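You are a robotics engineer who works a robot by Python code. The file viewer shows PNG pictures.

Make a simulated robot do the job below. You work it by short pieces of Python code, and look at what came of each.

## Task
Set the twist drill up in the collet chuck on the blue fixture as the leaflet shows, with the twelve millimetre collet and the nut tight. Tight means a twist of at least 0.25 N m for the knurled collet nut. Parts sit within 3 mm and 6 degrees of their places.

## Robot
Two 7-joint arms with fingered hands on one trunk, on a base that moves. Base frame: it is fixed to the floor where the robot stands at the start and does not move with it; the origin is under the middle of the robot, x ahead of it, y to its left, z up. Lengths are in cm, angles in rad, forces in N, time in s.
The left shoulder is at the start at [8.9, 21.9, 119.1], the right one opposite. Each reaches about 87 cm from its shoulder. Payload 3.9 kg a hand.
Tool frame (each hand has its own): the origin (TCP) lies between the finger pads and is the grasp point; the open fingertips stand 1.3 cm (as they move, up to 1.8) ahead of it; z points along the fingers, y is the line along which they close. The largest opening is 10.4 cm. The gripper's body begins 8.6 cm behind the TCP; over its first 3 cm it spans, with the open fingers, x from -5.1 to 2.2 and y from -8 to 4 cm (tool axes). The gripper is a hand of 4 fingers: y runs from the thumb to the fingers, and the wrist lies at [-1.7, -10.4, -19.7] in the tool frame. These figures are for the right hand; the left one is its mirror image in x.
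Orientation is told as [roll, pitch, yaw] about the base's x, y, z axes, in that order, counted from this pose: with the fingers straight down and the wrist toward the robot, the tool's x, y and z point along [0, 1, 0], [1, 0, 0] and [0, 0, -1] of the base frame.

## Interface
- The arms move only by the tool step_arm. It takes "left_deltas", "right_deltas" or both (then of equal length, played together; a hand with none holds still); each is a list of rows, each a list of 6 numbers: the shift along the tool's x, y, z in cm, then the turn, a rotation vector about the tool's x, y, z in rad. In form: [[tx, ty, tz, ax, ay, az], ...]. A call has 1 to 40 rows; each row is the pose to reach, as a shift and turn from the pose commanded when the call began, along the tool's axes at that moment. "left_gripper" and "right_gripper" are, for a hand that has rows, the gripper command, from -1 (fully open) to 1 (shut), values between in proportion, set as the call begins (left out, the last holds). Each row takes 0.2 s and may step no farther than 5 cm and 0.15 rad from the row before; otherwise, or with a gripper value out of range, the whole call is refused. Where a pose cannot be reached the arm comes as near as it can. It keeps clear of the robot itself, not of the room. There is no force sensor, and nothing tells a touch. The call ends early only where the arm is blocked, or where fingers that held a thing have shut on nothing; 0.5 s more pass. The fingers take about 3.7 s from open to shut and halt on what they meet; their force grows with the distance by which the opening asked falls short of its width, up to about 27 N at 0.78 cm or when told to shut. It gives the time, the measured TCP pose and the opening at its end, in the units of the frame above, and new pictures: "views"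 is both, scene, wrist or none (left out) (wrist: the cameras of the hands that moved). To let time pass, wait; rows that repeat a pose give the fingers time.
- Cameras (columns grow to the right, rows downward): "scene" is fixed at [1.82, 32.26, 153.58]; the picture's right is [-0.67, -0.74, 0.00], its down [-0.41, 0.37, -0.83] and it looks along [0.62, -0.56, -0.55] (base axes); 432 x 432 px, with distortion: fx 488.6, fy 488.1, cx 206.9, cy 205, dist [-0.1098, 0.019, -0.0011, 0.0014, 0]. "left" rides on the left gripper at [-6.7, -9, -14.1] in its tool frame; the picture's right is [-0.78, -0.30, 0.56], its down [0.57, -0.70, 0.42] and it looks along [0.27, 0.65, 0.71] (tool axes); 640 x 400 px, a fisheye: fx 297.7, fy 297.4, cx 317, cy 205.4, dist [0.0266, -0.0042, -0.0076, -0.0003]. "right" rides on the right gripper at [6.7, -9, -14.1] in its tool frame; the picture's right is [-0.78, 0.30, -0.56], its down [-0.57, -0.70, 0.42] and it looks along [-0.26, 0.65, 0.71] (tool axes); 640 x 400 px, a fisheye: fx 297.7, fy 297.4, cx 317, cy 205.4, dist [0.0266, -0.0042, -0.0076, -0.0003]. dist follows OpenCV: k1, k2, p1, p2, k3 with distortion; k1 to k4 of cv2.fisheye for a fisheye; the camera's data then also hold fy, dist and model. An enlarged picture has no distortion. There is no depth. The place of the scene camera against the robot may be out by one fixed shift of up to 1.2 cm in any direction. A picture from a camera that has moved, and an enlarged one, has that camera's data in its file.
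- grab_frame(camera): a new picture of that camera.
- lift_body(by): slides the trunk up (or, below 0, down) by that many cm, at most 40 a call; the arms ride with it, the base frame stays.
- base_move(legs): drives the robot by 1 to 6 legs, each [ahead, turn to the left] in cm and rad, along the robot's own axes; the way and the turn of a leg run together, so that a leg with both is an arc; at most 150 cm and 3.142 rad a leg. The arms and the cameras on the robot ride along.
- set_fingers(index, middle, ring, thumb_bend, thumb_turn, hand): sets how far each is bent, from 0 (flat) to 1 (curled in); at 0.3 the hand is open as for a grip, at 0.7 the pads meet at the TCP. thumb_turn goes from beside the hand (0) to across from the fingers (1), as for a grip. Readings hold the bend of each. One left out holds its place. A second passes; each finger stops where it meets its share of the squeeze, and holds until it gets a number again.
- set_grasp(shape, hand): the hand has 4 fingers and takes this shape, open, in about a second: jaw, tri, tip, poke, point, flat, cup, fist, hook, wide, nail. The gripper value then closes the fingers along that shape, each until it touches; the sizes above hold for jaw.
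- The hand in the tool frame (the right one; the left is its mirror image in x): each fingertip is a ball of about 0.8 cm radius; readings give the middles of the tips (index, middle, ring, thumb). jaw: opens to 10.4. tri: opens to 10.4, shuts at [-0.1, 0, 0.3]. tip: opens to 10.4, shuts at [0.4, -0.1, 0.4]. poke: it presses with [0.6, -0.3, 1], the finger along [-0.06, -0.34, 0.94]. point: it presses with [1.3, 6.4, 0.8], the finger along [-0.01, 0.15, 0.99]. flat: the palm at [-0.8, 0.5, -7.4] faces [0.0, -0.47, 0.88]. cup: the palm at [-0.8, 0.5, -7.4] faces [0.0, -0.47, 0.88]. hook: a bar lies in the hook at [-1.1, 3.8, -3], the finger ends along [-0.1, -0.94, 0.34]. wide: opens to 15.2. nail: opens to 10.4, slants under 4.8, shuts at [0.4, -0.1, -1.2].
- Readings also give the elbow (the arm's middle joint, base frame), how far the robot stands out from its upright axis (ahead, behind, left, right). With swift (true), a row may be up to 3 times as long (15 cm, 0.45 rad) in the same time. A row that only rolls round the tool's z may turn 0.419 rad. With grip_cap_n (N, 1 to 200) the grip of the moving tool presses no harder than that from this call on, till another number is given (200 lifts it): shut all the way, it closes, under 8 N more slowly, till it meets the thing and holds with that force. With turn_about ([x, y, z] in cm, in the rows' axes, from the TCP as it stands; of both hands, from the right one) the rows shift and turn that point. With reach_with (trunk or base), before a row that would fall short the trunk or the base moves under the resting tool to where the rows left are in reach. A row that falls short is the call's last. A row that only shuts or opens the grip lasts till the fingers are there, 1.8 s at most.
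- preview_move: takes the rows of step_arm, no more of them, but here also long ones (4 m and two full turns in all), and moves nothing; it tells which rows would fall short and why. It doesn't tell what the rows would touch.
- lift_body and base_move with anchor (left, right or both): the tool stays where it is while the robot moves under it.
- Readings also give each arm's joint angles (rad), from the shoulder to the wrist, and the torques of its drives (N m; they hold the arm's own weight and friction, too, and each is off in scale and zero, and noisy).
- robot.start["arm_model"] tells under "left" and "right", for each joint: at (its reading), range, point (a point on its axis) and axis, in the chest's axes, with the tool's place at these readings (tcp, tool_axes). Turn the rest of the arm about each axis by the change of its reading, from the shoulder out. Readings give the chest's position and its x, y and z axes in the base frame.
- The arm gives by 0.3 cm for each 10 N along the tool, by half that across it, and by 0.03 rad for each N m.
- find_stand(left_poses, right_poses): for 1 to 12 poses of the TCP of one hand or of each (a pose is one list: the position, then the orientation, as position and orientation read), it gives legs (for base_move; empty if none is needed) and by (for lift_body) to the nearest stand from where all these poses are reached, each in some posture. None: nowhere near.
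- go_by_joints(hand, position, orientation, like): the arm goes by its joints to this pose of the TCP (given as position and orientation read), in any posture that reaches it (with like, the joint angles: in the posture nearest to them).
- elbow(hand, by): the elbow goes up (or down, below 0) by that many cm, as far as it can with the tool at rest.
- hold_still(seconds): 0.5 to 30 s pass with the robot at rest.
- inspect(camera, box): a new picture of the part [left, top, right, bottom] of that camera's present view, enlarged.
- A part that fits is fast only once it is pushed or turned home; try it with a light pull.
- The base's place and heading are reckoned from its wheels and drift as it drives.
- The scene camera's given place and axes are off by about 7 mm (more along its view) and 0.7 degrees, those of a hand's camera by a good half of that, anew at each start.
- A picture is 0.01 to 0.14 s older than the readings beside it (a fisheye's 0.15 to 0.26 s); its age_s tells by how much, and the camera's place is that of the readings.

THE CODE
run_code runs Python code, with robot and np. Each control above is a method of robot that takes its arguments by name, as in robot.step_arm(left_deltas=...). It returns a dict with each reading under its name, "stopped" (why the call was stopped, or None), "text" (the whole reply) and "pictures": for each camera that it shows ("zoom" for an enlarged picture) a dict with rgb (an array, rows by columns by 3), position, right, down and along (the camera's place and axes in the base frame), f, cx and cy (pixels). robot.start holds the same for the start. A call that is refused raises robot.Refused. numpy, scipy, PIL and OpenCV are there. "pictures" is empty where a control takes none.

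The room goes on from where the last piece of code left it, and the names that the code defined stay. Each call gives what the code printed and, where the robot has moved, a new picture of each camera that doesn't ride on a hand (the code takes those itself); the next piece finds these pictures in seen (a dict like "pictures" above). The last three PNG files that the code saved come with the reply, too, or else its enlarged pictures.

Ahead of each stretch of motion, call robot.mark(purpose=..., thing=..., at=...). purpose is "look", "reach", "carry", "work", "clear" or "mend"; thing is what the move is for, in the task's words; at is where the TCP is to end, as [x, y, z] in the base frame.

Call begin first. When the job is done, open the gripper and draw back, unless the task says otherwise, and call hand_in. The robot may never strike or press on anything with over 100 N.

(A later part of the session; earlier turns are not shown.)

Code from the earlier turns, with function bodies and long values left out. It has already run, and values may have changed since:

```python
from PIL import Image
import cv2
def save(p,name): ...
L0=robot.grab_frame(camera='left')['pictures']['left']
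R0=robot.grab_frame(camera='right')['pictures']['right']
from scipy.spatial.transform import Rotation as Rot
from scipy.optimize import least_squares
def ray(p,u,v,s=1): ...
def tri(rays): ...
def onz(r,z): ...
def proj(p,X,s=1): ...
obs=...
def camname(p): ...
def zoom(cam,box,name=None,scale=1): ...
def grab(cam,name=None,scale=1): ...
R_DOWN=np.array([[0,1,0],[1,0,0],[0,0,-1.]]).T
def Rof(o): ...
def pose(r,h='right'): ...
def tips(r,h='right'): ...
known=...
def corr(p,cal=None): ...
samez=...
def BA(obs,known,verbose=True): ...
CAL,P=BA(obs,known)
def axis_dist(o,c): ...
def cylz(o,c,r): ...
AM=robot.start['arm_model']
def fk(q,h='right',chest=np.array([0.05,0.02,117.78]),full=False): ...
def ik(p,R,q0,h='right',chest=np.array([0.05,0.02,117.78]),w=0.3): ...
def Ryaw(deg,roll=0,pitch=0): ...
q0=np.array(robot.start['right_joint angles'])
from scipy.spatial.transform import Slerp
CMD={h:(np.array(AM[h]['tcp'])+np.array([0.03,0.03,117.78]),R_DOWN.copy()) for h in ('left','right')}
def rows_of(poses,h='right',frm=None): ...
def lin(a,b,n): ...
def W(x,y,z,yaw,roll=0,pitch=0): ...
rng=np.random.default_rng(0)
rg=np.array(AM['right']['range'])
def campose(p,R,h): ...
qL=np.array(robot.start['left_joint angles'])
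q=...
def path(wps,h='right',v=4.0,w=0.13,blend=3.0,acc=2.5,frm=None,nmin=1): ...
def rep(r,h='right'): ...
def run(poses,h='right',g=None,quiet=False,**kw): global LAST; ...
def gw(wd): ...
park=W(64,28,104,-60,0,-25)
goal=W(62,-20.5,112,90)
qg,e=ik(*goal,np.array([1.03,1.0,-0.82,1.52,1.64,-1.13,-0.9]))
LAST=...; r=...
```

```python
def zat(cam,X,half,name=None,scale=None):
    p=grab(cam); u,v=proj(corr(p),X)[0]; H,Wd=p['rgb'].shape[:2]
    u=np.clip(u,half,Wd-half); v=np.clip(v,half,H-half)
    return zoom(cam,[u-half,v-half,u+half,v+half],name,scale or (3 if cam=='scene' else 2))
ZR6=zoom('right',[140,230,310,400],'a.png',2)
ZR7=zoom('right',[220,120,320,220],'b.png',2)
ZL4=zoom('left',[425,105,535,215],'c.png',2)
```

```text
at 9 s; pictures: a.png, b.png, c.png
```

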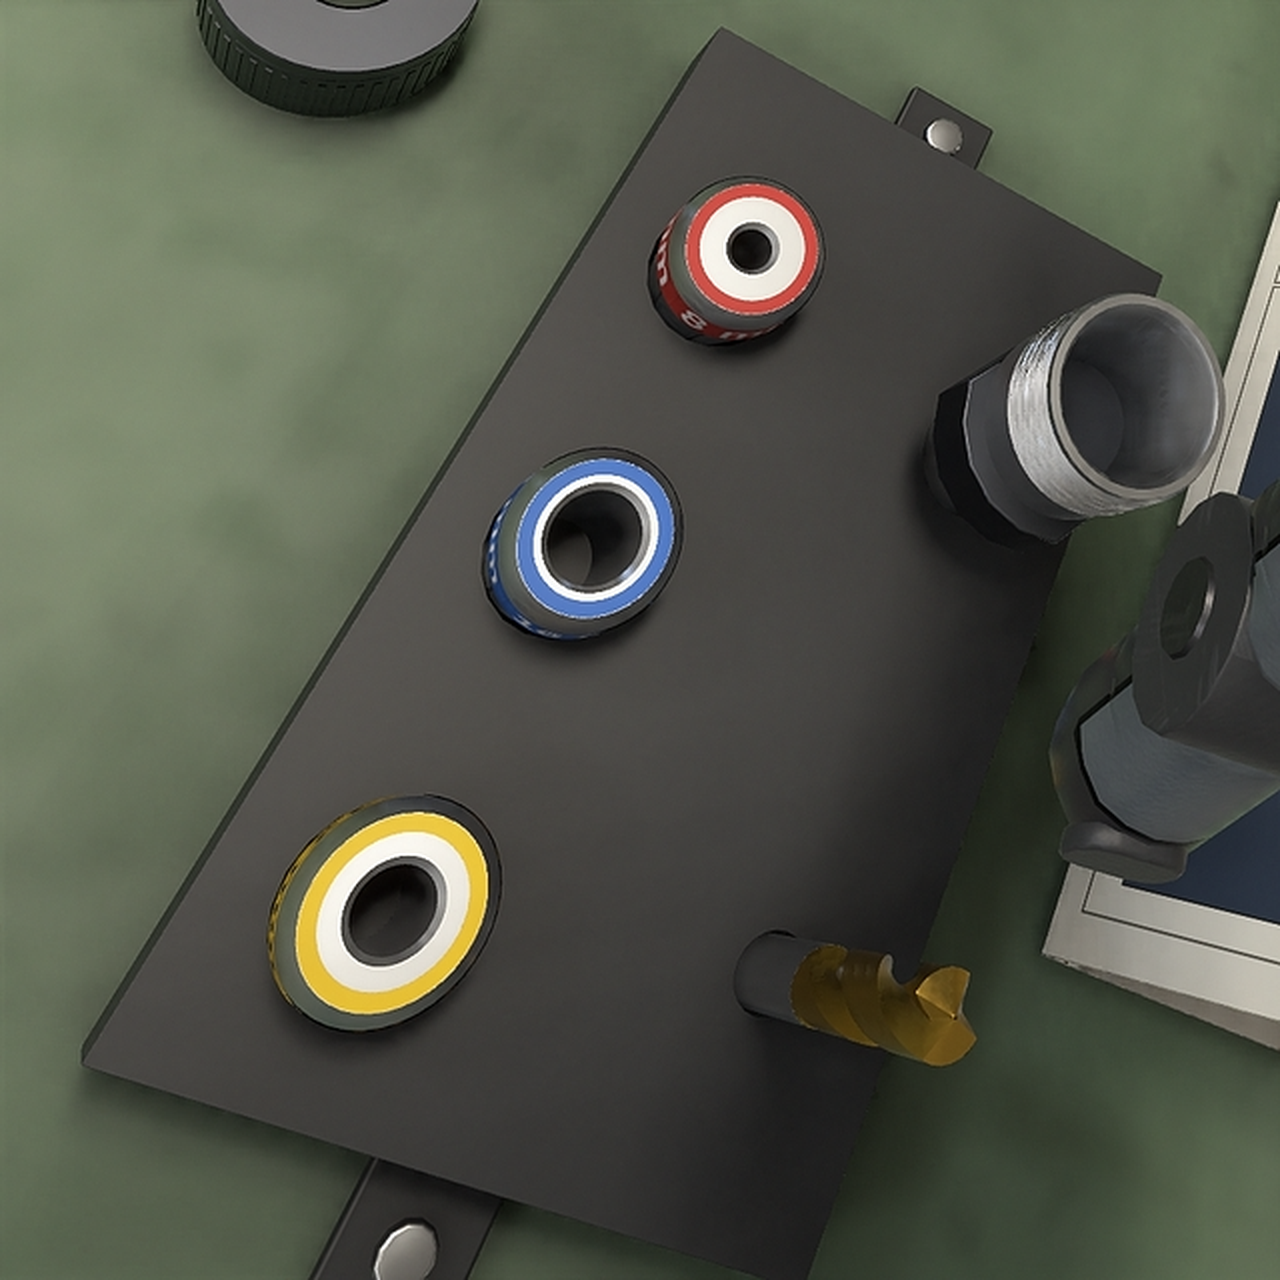

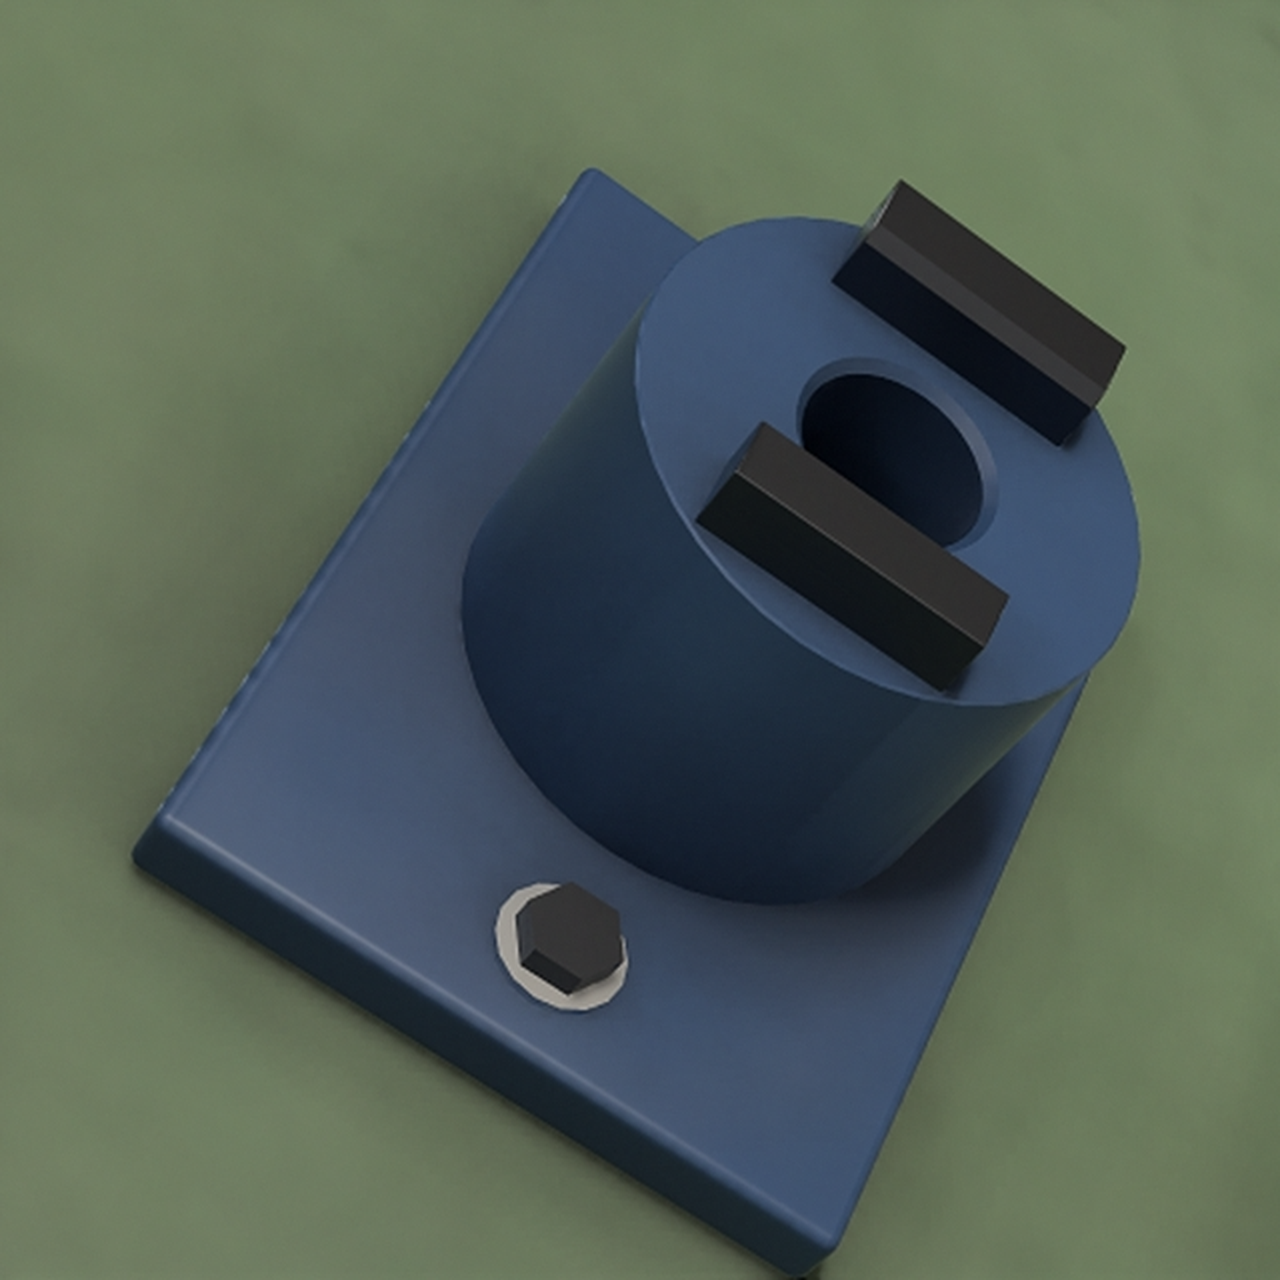

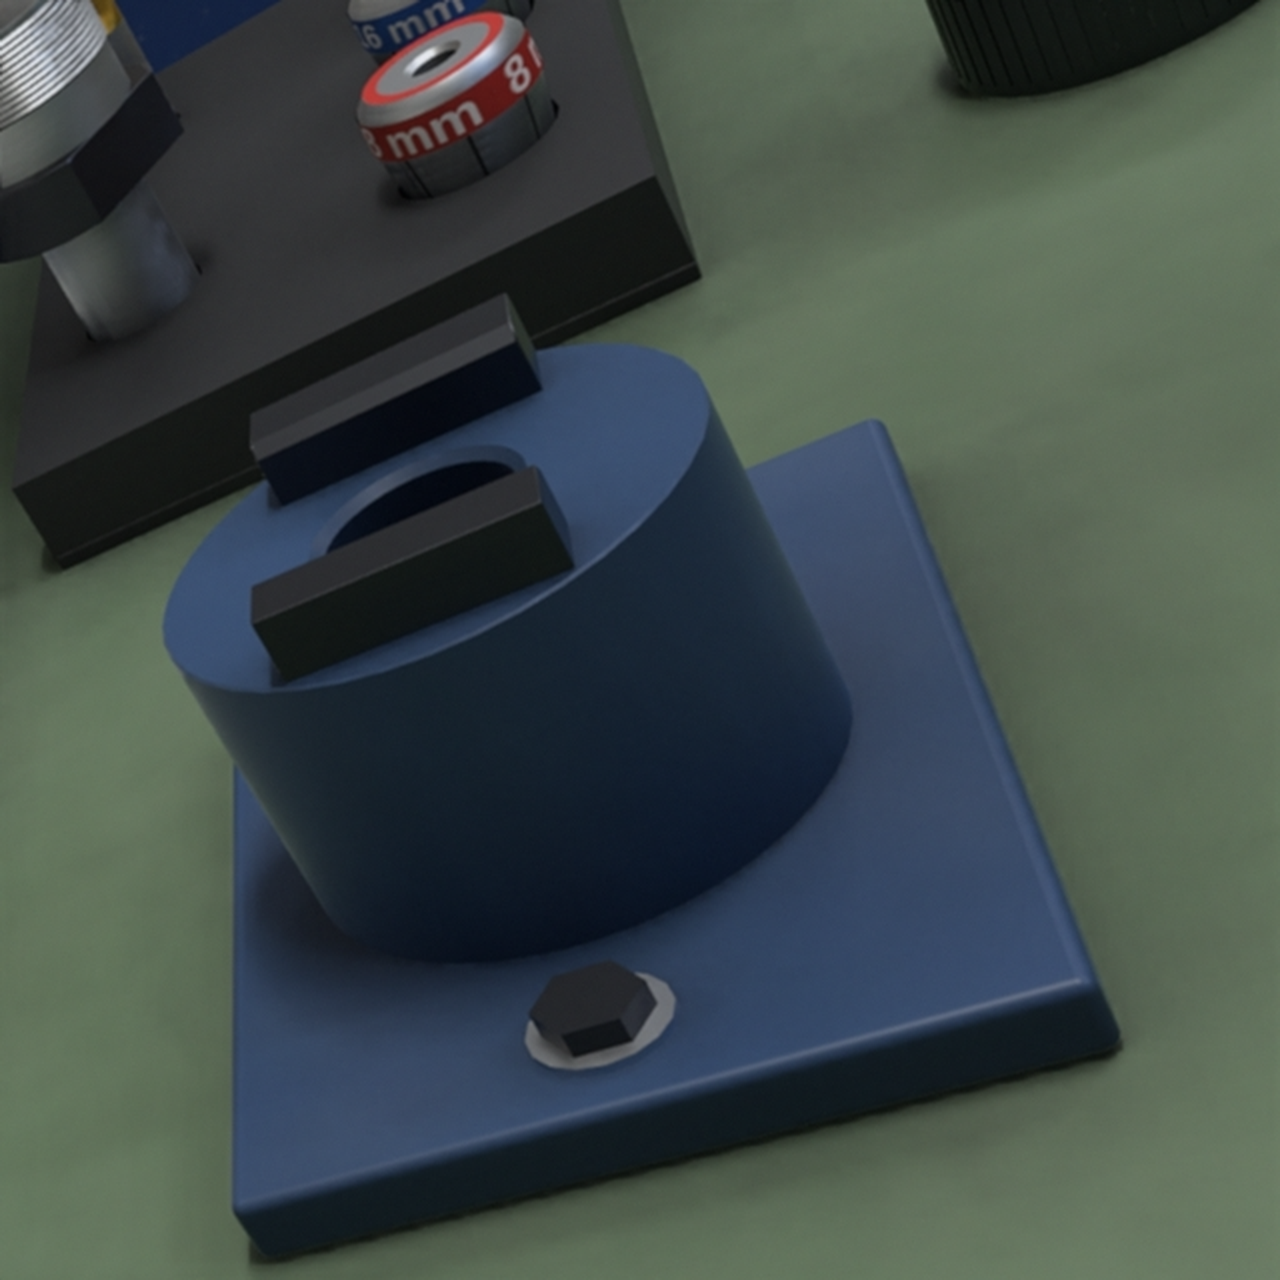

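```python
ZR8=zoom('right',[125,192,189,256],'a.png',1)
ZL5=zoom('left',[400,55,495,145],'b.png',2)
```

```text
at 9 s; pictures: a.png, b.png
```

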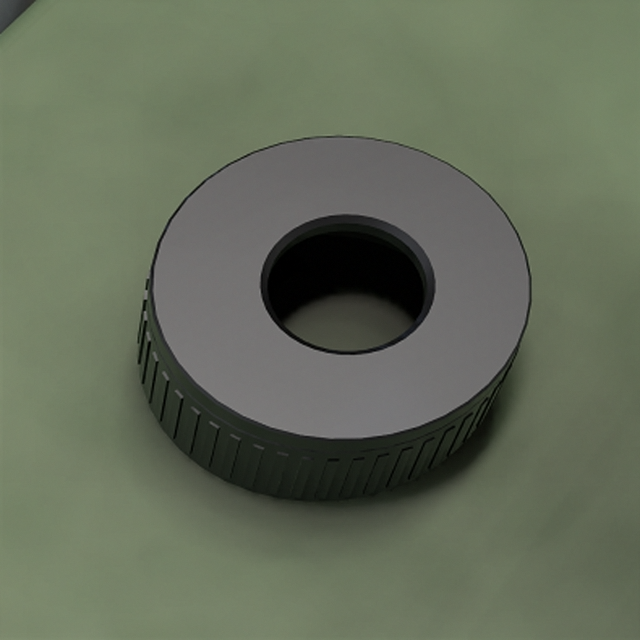

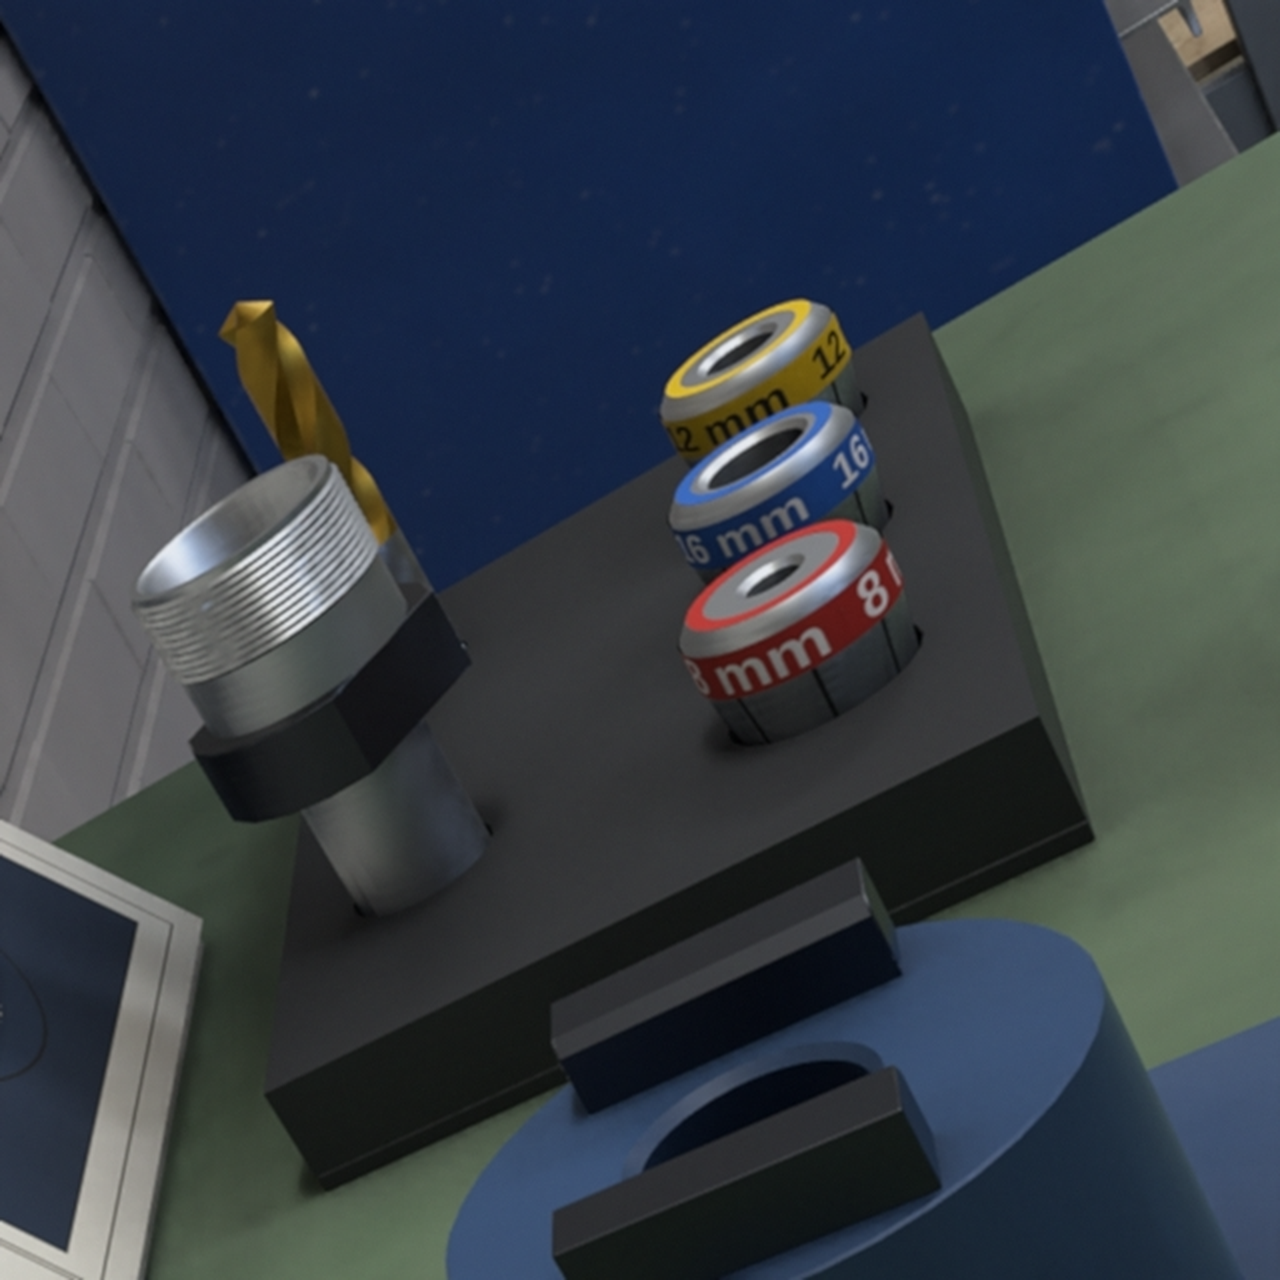

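```python
def add(p,s,**kw):
    for k,(u,v) in kw.items(): obs.setdefault(k,[]).append((p,u,v,s))
add(ZR6,2,red=(752,248),blue=(597,538),yellow=(394,911),chuck=(1137,397),drilltip=(954,1017),trayNL=(723,27),trayFL=(1162,275),trayNR=(86,1062),trayBoltL=(945,134),leafBR=(1042,953),flatR=(971,377))
add(ZR7,2,lugL_out_near=(902,179),lugL_out_far=(1126,348),lugR_out_near=(734,471),lugR_out_far=(985,647),boltR=(574,929))
add(ZL4,2,lugR_out_near=(505,293),lugR_out_far=(251,413),lugL_out_near=(541,502),lugL_out_far=(252,625),boltL=(588,993),trayNL=(656,175),trayFL=(13,489),red=(432,59))
add(ZR8,1,nut=(348,284))
add(ZL5,2,red=(770,576),blue=(753,454),yellow=(738,348),chuck=(236,529),drilltip=(238,302),trayNR=(921,312),leafBR=(203,919),leafPicBR=(139,922),flatL=(333,701),flatR=(433,592),flatRb=(471,661))
def BA(obs,known,verbose=True):
    names=list(obs); cams=['scene','left','right']; views=[]
    def prep(o):
        p=o[0]; oo,d=ray(*o); M=np.stack([p['right'],p['down'],p['along']],1)
        key=vkey(p)
        if key not in views: views.append(key)
        return cams.index(p['cam']),views.index(key),oo,M,M.T@d,np.hypot(0.7/p['f'],0.0004)
    O=[(i,)+prep(o) for i,n in enumerate(names) for o in obs[n]]
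    Kn=[(X,s)+prep(o) for X,o,s in known]
    A=[np.array(a) for a in zip(*O)]; B=[np.array(a) for a in zip(*Kn)]
    nv=len(views); k0=18+6*nv
    x0=np.concatenate([np.zeros(k0)]+[tri([ray(*o) for o in obs[n]])[0] for n in names])
    def geo(X,c,vi,o,M,dc,C,V):
        D=C[c]+V[vi]; v=X-o-np.einsum('nij,nj->ni',M,D[:,:3]); d=np.einsum('nij,nj->ni',M,Rot.from_rotvec(D[:,3:]).apply(dc)); return v,d
    def f(x):
        C=x[:18].reshape(3,6); V=x[18:k0].reshape(-1,6); Pp=x[k0:].reshape(-1,3)
        v,d=geo(Pp[A[0]],*A[1:6],C,V); res=[(np.cross(v,d)/np.linalg.norm(v,axis=1)[:,None]/A[6][:,None]).ravel()]
        v,d=geo(B[0],*B[2:7],C,V); res.append((np.cross(v,d)/B[1][:,None]).ravel())
        for g in samez:
            z=np.array([Pp[names.index(n),2] for n in g if n in names]); res.append((z-z.mean())/0.02)
        res+=[C[0,:3]/0.7,C[0,3:]/0.008,C[1:,:3].ravel()/0.25,C[1:,3:].ravel()/0.005,V[:,:3].ravel()/0.03,V[:,3:].ravel()/0.001]
        return np.concatenate(res)
    s=least_squares(f,x0,loss='soft_l1')
    sd=np.sqrt(np.diag(np.linalg.inv(s.jac.T@s.jac)))
    cal={c:s.x[6*i:6*i+6] for i,c in enumerate(cams)}
    for i,k in enumerate(views): cal[k]=s.x[18+6*i:24+6*i]
    Pp={n:s.x[k0+3*i:k0+3+3*i] for i,n in enumerate(names)}
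    if verbose:
        for k,v in cal.items(): print(k,v[:3],v[3:]*1000)
        r=np.linalg.norm(s.fun[:3*len(O)].reshape(-1,3),axis=1)
        for i,n in enumerate(names): print(n,Pp[n],sd[k0+3*i:k0+3+3*i],np.round([r[j] for j,o in enumerate(O) if o[0]==i],1))
        print('known',np.round(np.linalg.norm(s.fun[3*len(O):3*len(O)+3*len(Kn)].reshape(-1,3),axis=1),1))
    return cal,Pp
def vkey(p): return (p['cam'],)+tuple(float(a) for a in np.round(p['position'],2))
def corr(p):
    c=CAL[p['cam']]+CAL.get(vkey(p),0)
    M=np.stack([p['right'],p['down'],p['along']],1)
    q=dict(p); q['position']=p['position']+M@c[:3]
    q['right'],q['down'],q['along']=(M@Rot.from_rotvec(c[3:]).as_matrix()).T
    return q
CAL,P=BA(obs,known)
d=P['flatL']-P['flatR']; print('flat dir',np.degrees(np.arctan2(d[1],d[0])),np.linalg.norm(d))
for a,b in (('lugR_out_far','lugR_out_near'),('lugL_out_far','lugL_out_near'),('boltL','boltR')):
    d=P[a]-P[b]; print(a,b,np.degrees(np.arctan2(d[1],d[0])),np.linalg.norm(d))
print(np.mean([P[k] for k in P if k.startswith('lug')],0))
r=robot.set_grasp(shape='tri',hand='right'); LAST=r; rep(r)
z=zat('scene',pose(r)[0]+[0,0,4],55,'a.png',2); p=grab('right','b.png',1.5)
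```

```text
scene [-0.345 -0.238 -0.323] [ 1.377 -8.596 -5.16 ]
left [-0.011  0.057  0.184] [-1.231 -1.253  0.308]
right [-0.206 -0.045 -0.036] [ -1.009 -11.103  -1.928]
('right', 40.73, -27.86, 135.07) [ 0.007 -0.002 -0.017] [ 0.32  -0.172  0.142]
('left', 50.32, 5.89, 135.91) [0.019 0.008 0.009] [-1.317  0.396  0.309]
('scene', 1.82, 32.26, 153.58) [-0.001 -0.    -0.001] [ 0.021 -0.092 -0.068]
('right', 55.32, -29.63, 126.16) [-0.009  0.001  0.016] [-0.367 -0.013 -0.217]
('left', 51.12, 36.83, 112.9) [-0.019 -0.007 -0.007] [ 1.129 -0.458 -0.295]
hole [58.753  3.756 94.562] [0.068 0.068 0.107] [0.1 0.2 0.3]
boltR [59.024 -1.657 89.783] [0.059 0.066 0.097] [0.7 1.3 0.5 1. ]
boltL [58.453  9.154 89.796] [0.07  0.077 0.097] [0.6 0.5 0.9]
lugR_out_near [57.142  0.678 95.637] [0.056 0.064 0.084] [1.5 1.  0.4 0.8 0.4]
lugR_out_far [60.715  0.853 95.642] [0.056 0.063 0.084] [0.9 1.  0.2 0.2 0.6]
lugL_out_near [56.826  6.644 95.64 ] [0.062 0.07  0.084] [0.7 1.2 0.6 0.9 0.2]
lugL_out_far [60.404  6.821 95.632] [0.062 0.07  0.085] [0.1 0.5 0.4 0.2 0.7]
chuck [ 66.375 -17.95   97.943] [0.059 0.053 0.09 ] [1.7 1.3 1.  1.5 3.4]
red [ 59.38  -17.275  92.551] [0.051 0.051 0.087] [0.4 0.2 0.4 0.6 0.4 0.4]
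blue [ 59.704 -23.273  92.548] [0.054 0.052 0.088] [0.5 0.3 0.2 0.5 0.1]
yellow [ 60.004 -29.269  92.553] [0.058 0.057 0.089] [0.6 0.6 0.2 0.4 0.4]
drilltip [ 66.921 -27.9    99.064] [0.065 0.055 0.089] [0.6 0.7 0.4 0.5 0.2]
trayFR [ 69.838 -31.712  90.338] [0.083 0.075 0.094] [0.4 0.4 0.7]
trayBoltL [ 62.542 -10.87   88.655] [0.063 0.061 0.11 ] [0.8 0.4 0.3 0.8]
trayFL [ 68.836 -11.781  90.334] [0.063 0.062 0.092] [0.5 1.3 0.3 0. ]
trayNR [ 57.447 -32.359  90.336] [0.062 0.062 0.093] [0.9 0.1 0.4 0.5]
nut [ 49.53  -15.696  90.842] [0.048 0.053 0.091] [0.4 0.4 0.4]
flatL [ 65.718 -15.713  94.896] [0.057 0.052 0.088] [0.9 1.2 0.1 0.2]
flatR [ 64.129 -18.261  94.915] [0.054 0.051 0.089] [0.9 0.4 1.2 3.1 0.5]
flatLb [ 65.692 -15.709  93.393] [0.071 0.055 0.108] [0.1 0.2]
flatRb [ 64.114 -18.269  93.388] [0.056 0.051 0.091] [0.1 0.2 0.6 0.7]
leafBR [ 72.946 -25.557  88.528] [0.074 0.07  0.103] [0.6 0.4 0.7 0.2]
leafPicBR [ 73.603 -23.986  89.773] [0.076 0.072 0.102] [0.2 0.1 0.2]
leafPicBL [ 72.913 -10.273  89.765] [0.153 0.096 0.216] [0.2 0.8]
leafPicTR [ 78.415 -23.765  98.312] [0.179 0.073 0.182] [0. 0.]
leafHex [ 75.943 -22.282  94.045] [0.107 0.071 0.13 ] [0.4 0.4 0.5]
leafBL [70.875 16.4   88.53 ] [0.119 0.132 0.107] [0.7 1.4 0.5]
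leafTR [ 87.82  -24.778 114.601] [0.263 0.136 0.161] [0.6 0.7 0.9]
trayNL [ 56.397 -12.441  90.331] [0.051 0.058 0.092] [0.6 0.7 0.9 0.6]
known [0.2 1.3 1.6 1.3 0.4 1.8]
flat dir 58.04666930894154 3.0027678430873985
lugR_out_far lugR_out_near 2.811114110600408 3.57728864435621
lugL_out_far lugL_out_near 2.8220275240948713 3.58234447077113
boltL boltR 93.02389475342265 10.826560958381398
[58.772  3.749 95.638]
t 9.8 stopped None | pos [ 61.94 -20.5  111.94] rpy [ 0.    0.   89.95] err [-0.06  0.   -0.06] [ 0.    0.   -0.05] w 10.39
   tips [[1.2, 5.93, 0.32], [-1.07, 6.03, 0.45], [-2.97, -0.67, -5.3], [0.03, -6.01, 0.09]] bend [0.3, 0.3, 0.94, 0.3, 0.98] 
   q [1.379, 1.091, -0.874, 1.321, 2.112, -1.566, -0.939] tq [18.38, 5.2, 7.76, -0.39, -0.1, 0.33, 0.15] chest [0.14, 0.05, 117.85]
at 10 s; pictures: scene, a.png, b.png
```

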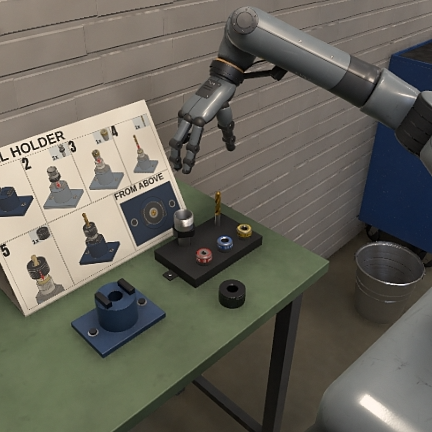

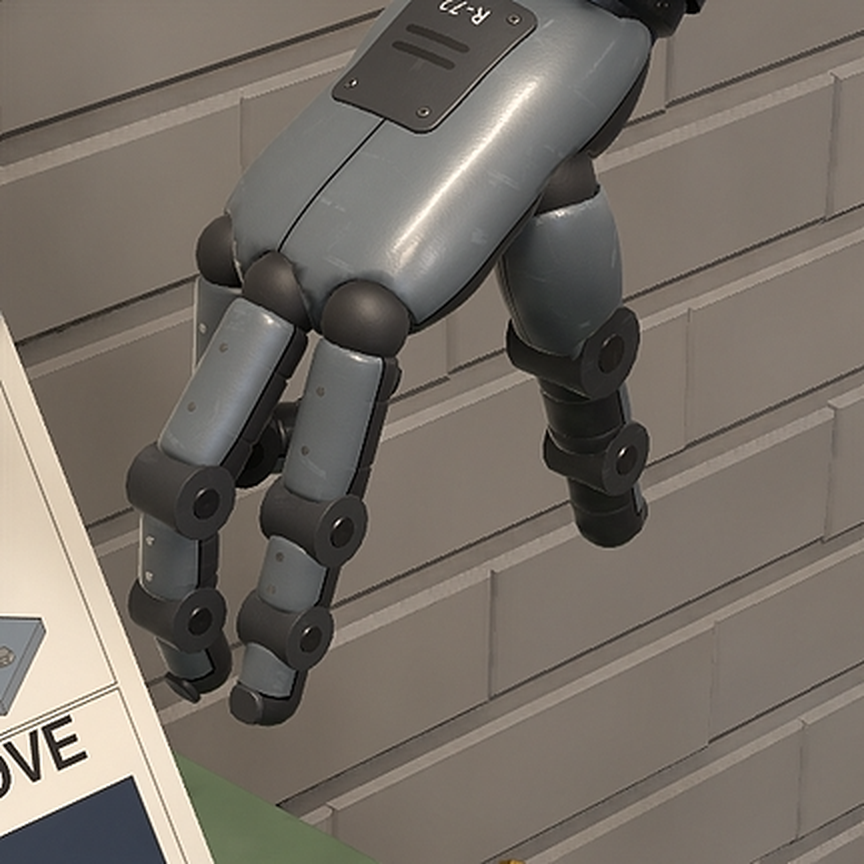

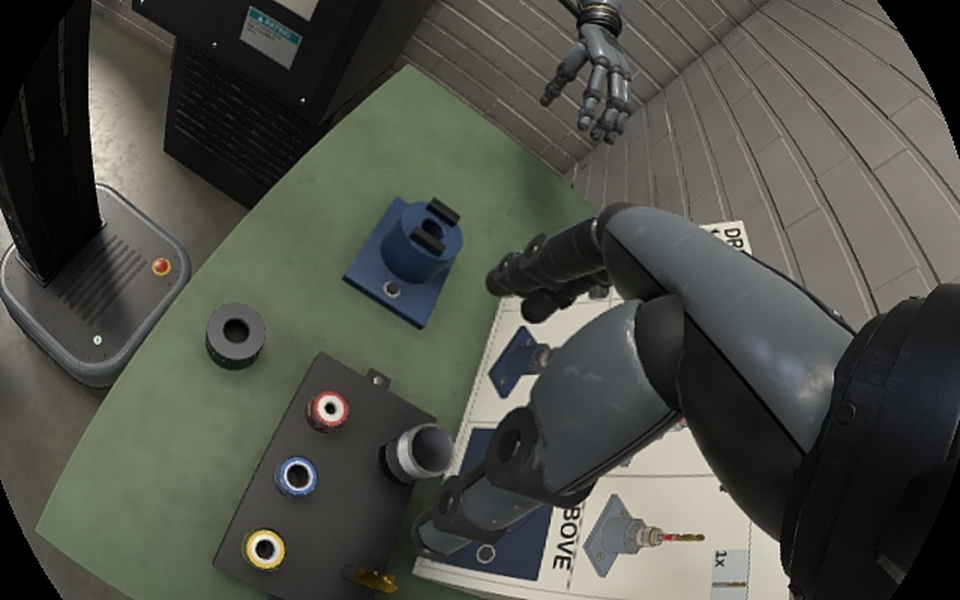

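```python
g=W(66.35,-18.02,97.8,90)
robot.mark(purpose='reach',thing='collet chuck',at=g[0].tolist())
ps=path([W(66.35,-18.02,102.5,90),g],v=3.0,blend=2.5,acc=3)
print(len(ps),[p[0].round(1).tolist() for p in ps])
r=run(ps,g=gw(5.8))
print(tips(r))
z=zat('scene',P['chuck'],40,'a.png',2); zr=zat('right',P['chuck'],90,'b.png',1.5); zl=zat('left',P['chuck'],40,'c.png',1.5)
```

```text
9 [[62.2, -20.4, 111.6], [62.7, -20.1, 110.5], [63.6, -19.6, 108.6], [64.6, -19.0, 106.3], [65.6, -18.4, 104.1], [66.2, -18.1, 101.6], [66.4, -18.0, 99.5], [66.4, -18.0, 98.2], [66.4, -18.0, 97.8]]
t 12.1 stopped None | pos [ 66.43 -18.    97.74] rpy [ 0.    0.   89.95] err [ 0.08  0.02 -0.06] [ 0.    0.   -0.05] w 5.75
   tips [[0.95, 3.72, 0.4], [-1.1, 3.71, 0.4], [-2.99, -0.7, -5.38], [0.07, -3.79, 0.28]] bend [0.48, 0.48, 0.95, 0.48, 0.99] 
   q [1.248, 0.873, -0.956, 1.131, 1.979, -1.4, -1.112] tq [20.89, 5.41, 7.91, 0.55, 0.03, 0.17, 0.0] chest [0.12, 0.04, 117.87]
[[ 65.483 -14.279  97.34 ]
 [ 67.533 -14.291  97.34 ]
 [ 69.419 -18.702 103.12 ]
 [ 66.357 -21.79   97.46 ]]
at 12 s; pictures: scene, a.png, b.png, c.png
```

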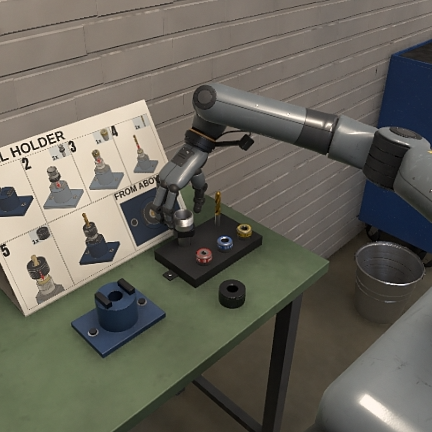

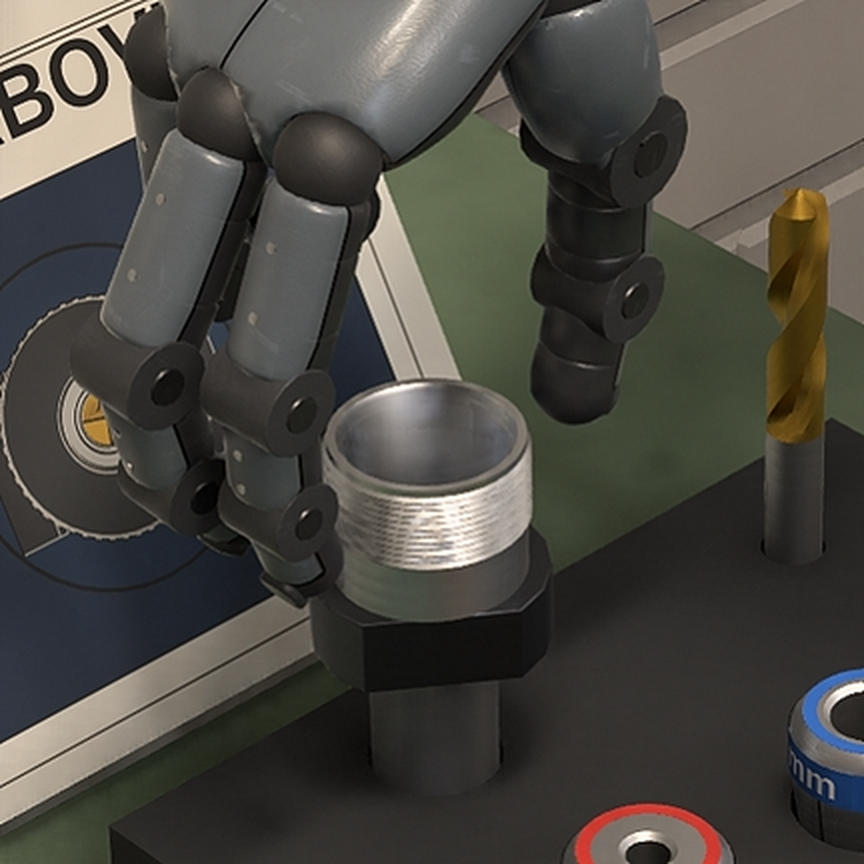

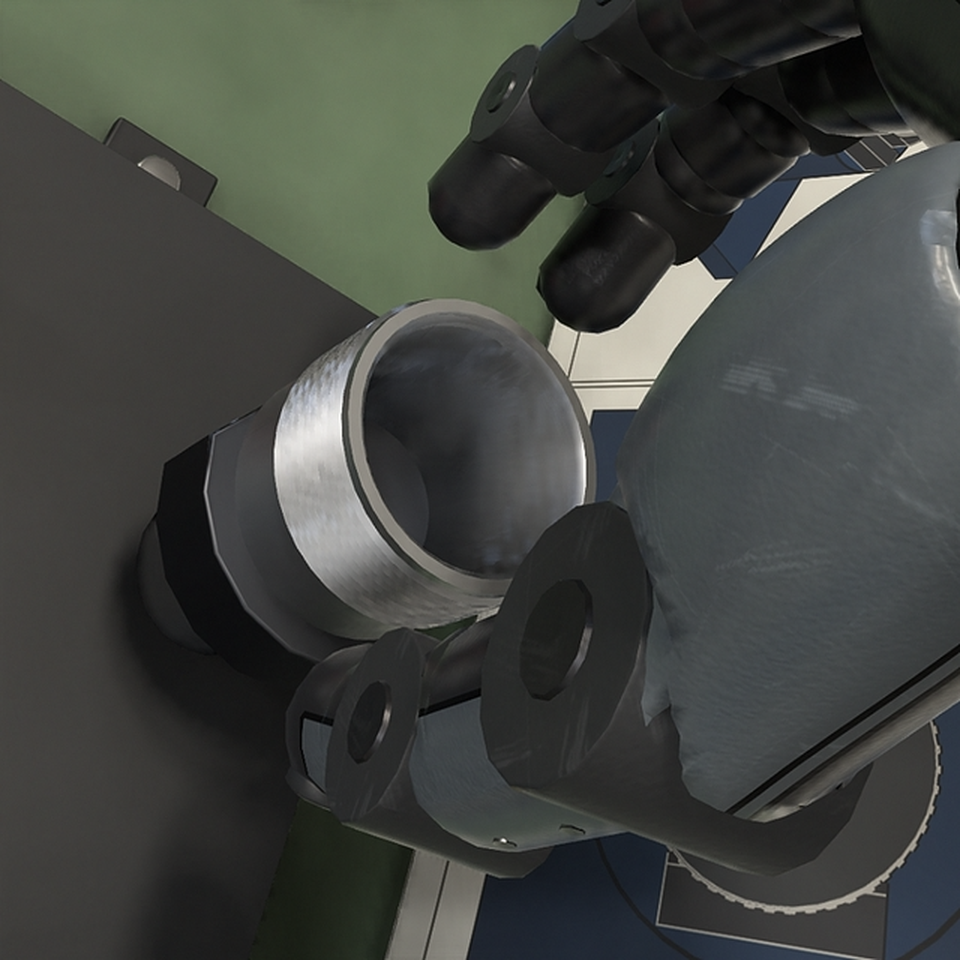

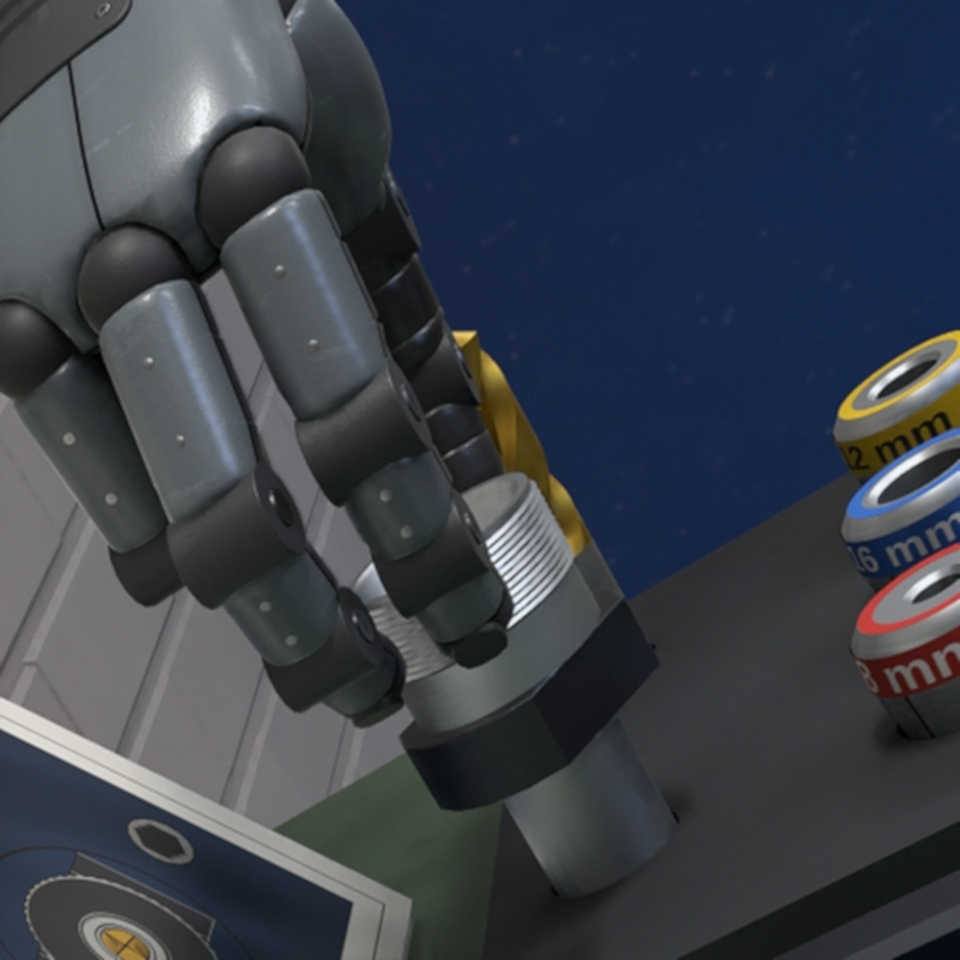

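```python
def circ(c,r,ax=(0,0,1),n=72):
    ax=np.array(ax,float); ax/=np.linalg.norm(ax); e1=np.cross([0,1,0],ax); e1/=np.linalg.norm(e1); e2=np.cross(ax,e1)
    t=np.linspace(0,2*np.pi,n,endpoint=False); return np.array(c)+r*(np.outer(np.cos(t),e1)+np.outer(np.sin(t),e2))
def overlay(z,sets,name,s=None):
    s=s or (2 if z['cam']=='scene' else 1.5)
    im=np.array(Image.fromarray(z['rgb']).resize((int(z['rgb'].shape[1]*s),int(z['rgb'].shape[0]*s)),Image.LANCZOS))
    cols=[(255,0,0),(0,255,0),(0,255,255),(255,0,255),(255,255,0)]
    for i,X in enumerate(sets):
        for u,v in proj(corr(z),X,s): cv2.circle(im,(int(round(u*16)),int(round(v*16))),16,cols[i%5],-1,cv2.LINE_AA,4)
    if name: Image.fromarray(im).save(name)
    return im
c=np.array([66.39,-17.93,97.93]); T=tips(LAST)
for zz,n in ((z,'a.png'),(zr,'b.png')):
    overlay(zz,[circ(c,1.9),circ(c-[0,0,1.7],2.0),circ(c-[0,0,7.6],1.25)]+[circ(t,0.8,t-corr(zz)['position'],36) for t in T[[0,1,3]]],n)
print(proj(corr(zr),[P['flatR'],P['flatRb']],1.5))
```

```text
[[210.789 436.296]
 [162.67  466.748]]
at 12 s; pictures: a.png, b.png
```

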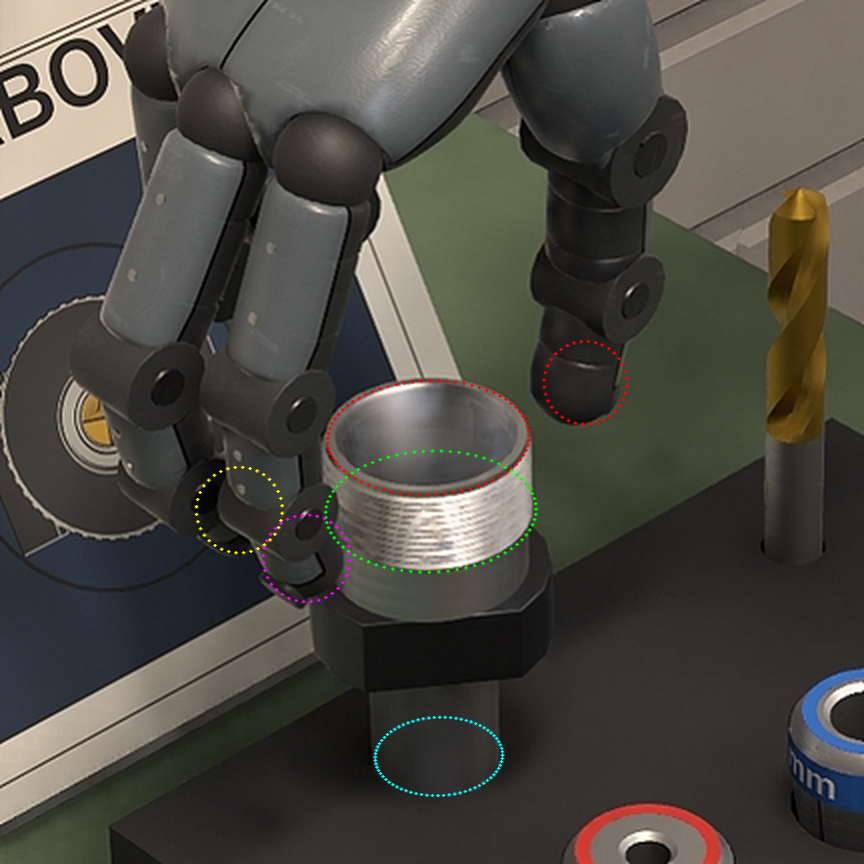

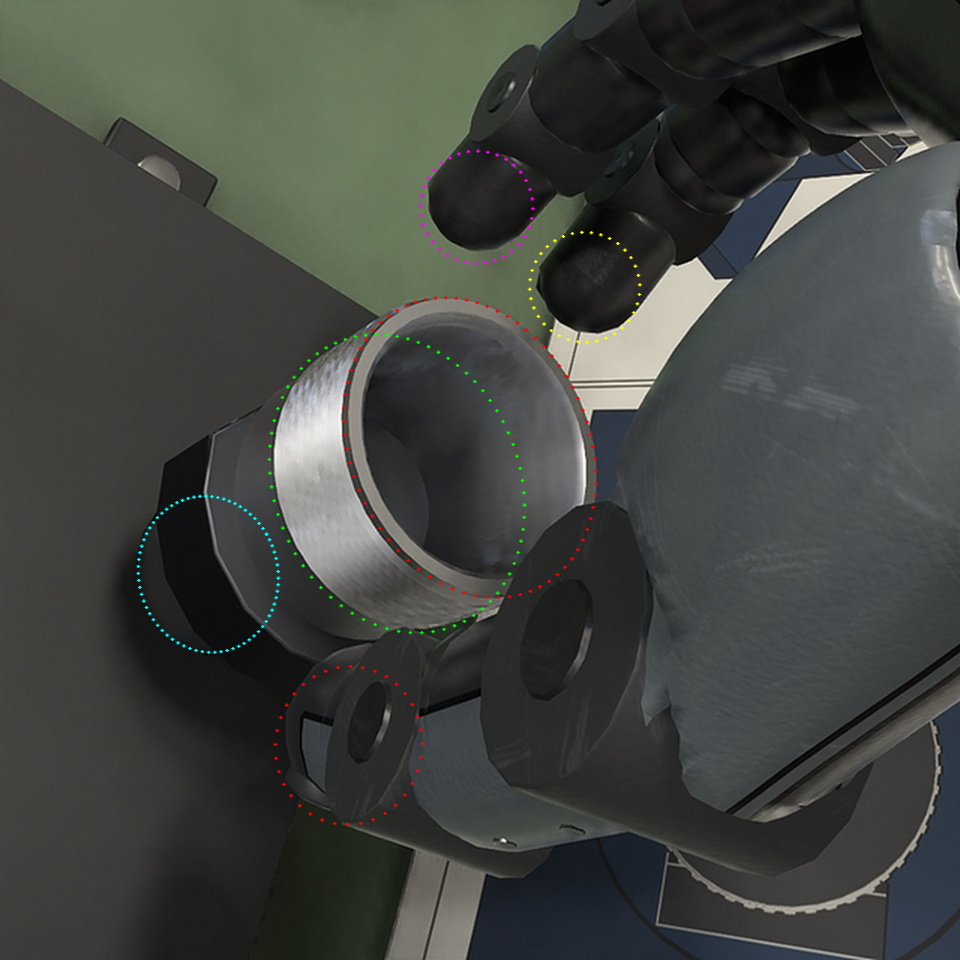

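```python
g=W(66.30,-18.02,97.5,90)
r=run([g]*5,g=1,grip_cap_n=22)
print(tips(r))
def look3(X,hs=(40,90,40)):
    return zat('scene',X,hs[0]),zat('right',X,hs[1]),zat('left',X,hs[2])
def show3(zs,sets):
    for zz,n in zip(zs,'abc'): overlay(zz,sets,n+'.png')
zs=look3(P['chuck']); show3(zs,[circ(c,1.9),circ(c-[0,0,1.7],2.0),circ(c-[0,0,7.6],1.25)])
```

```text
t 13.5 stopped None | pos [ 66.3  -17.94  97.53] rpy [ 0.    0.   89.95] err [0.   0.08 0.03] [ 0.    0.   -0.05] w 3.08
   tips [[0.95, 2.28, 0.42], [-1.04, 2.22, 0.46], [-2.99, -0.7, -5.38], [-0.01, -2.69, 0.28]] bend [0.58, 0.59, 0.95, 0.57, 1.0] 
   q [1.244, 0.871, -0.956, 1.134, 1.977, -1.396, -1.112] tq [20.29, 6.06, 7.7, 0.29, -0.04, 0.28, 0.02] chest [0.13, 0.06, 117.87]
[[ 65.352 -15.659  97.11 ]
 [ 67.342 -15.721  97.07 ]
 [ 69.289 -18.642 102.91 ]
 [ 66.308 -20.63   97.25 ]]
at 13 s; pictures: scene, a.png, b.png, c.png
```

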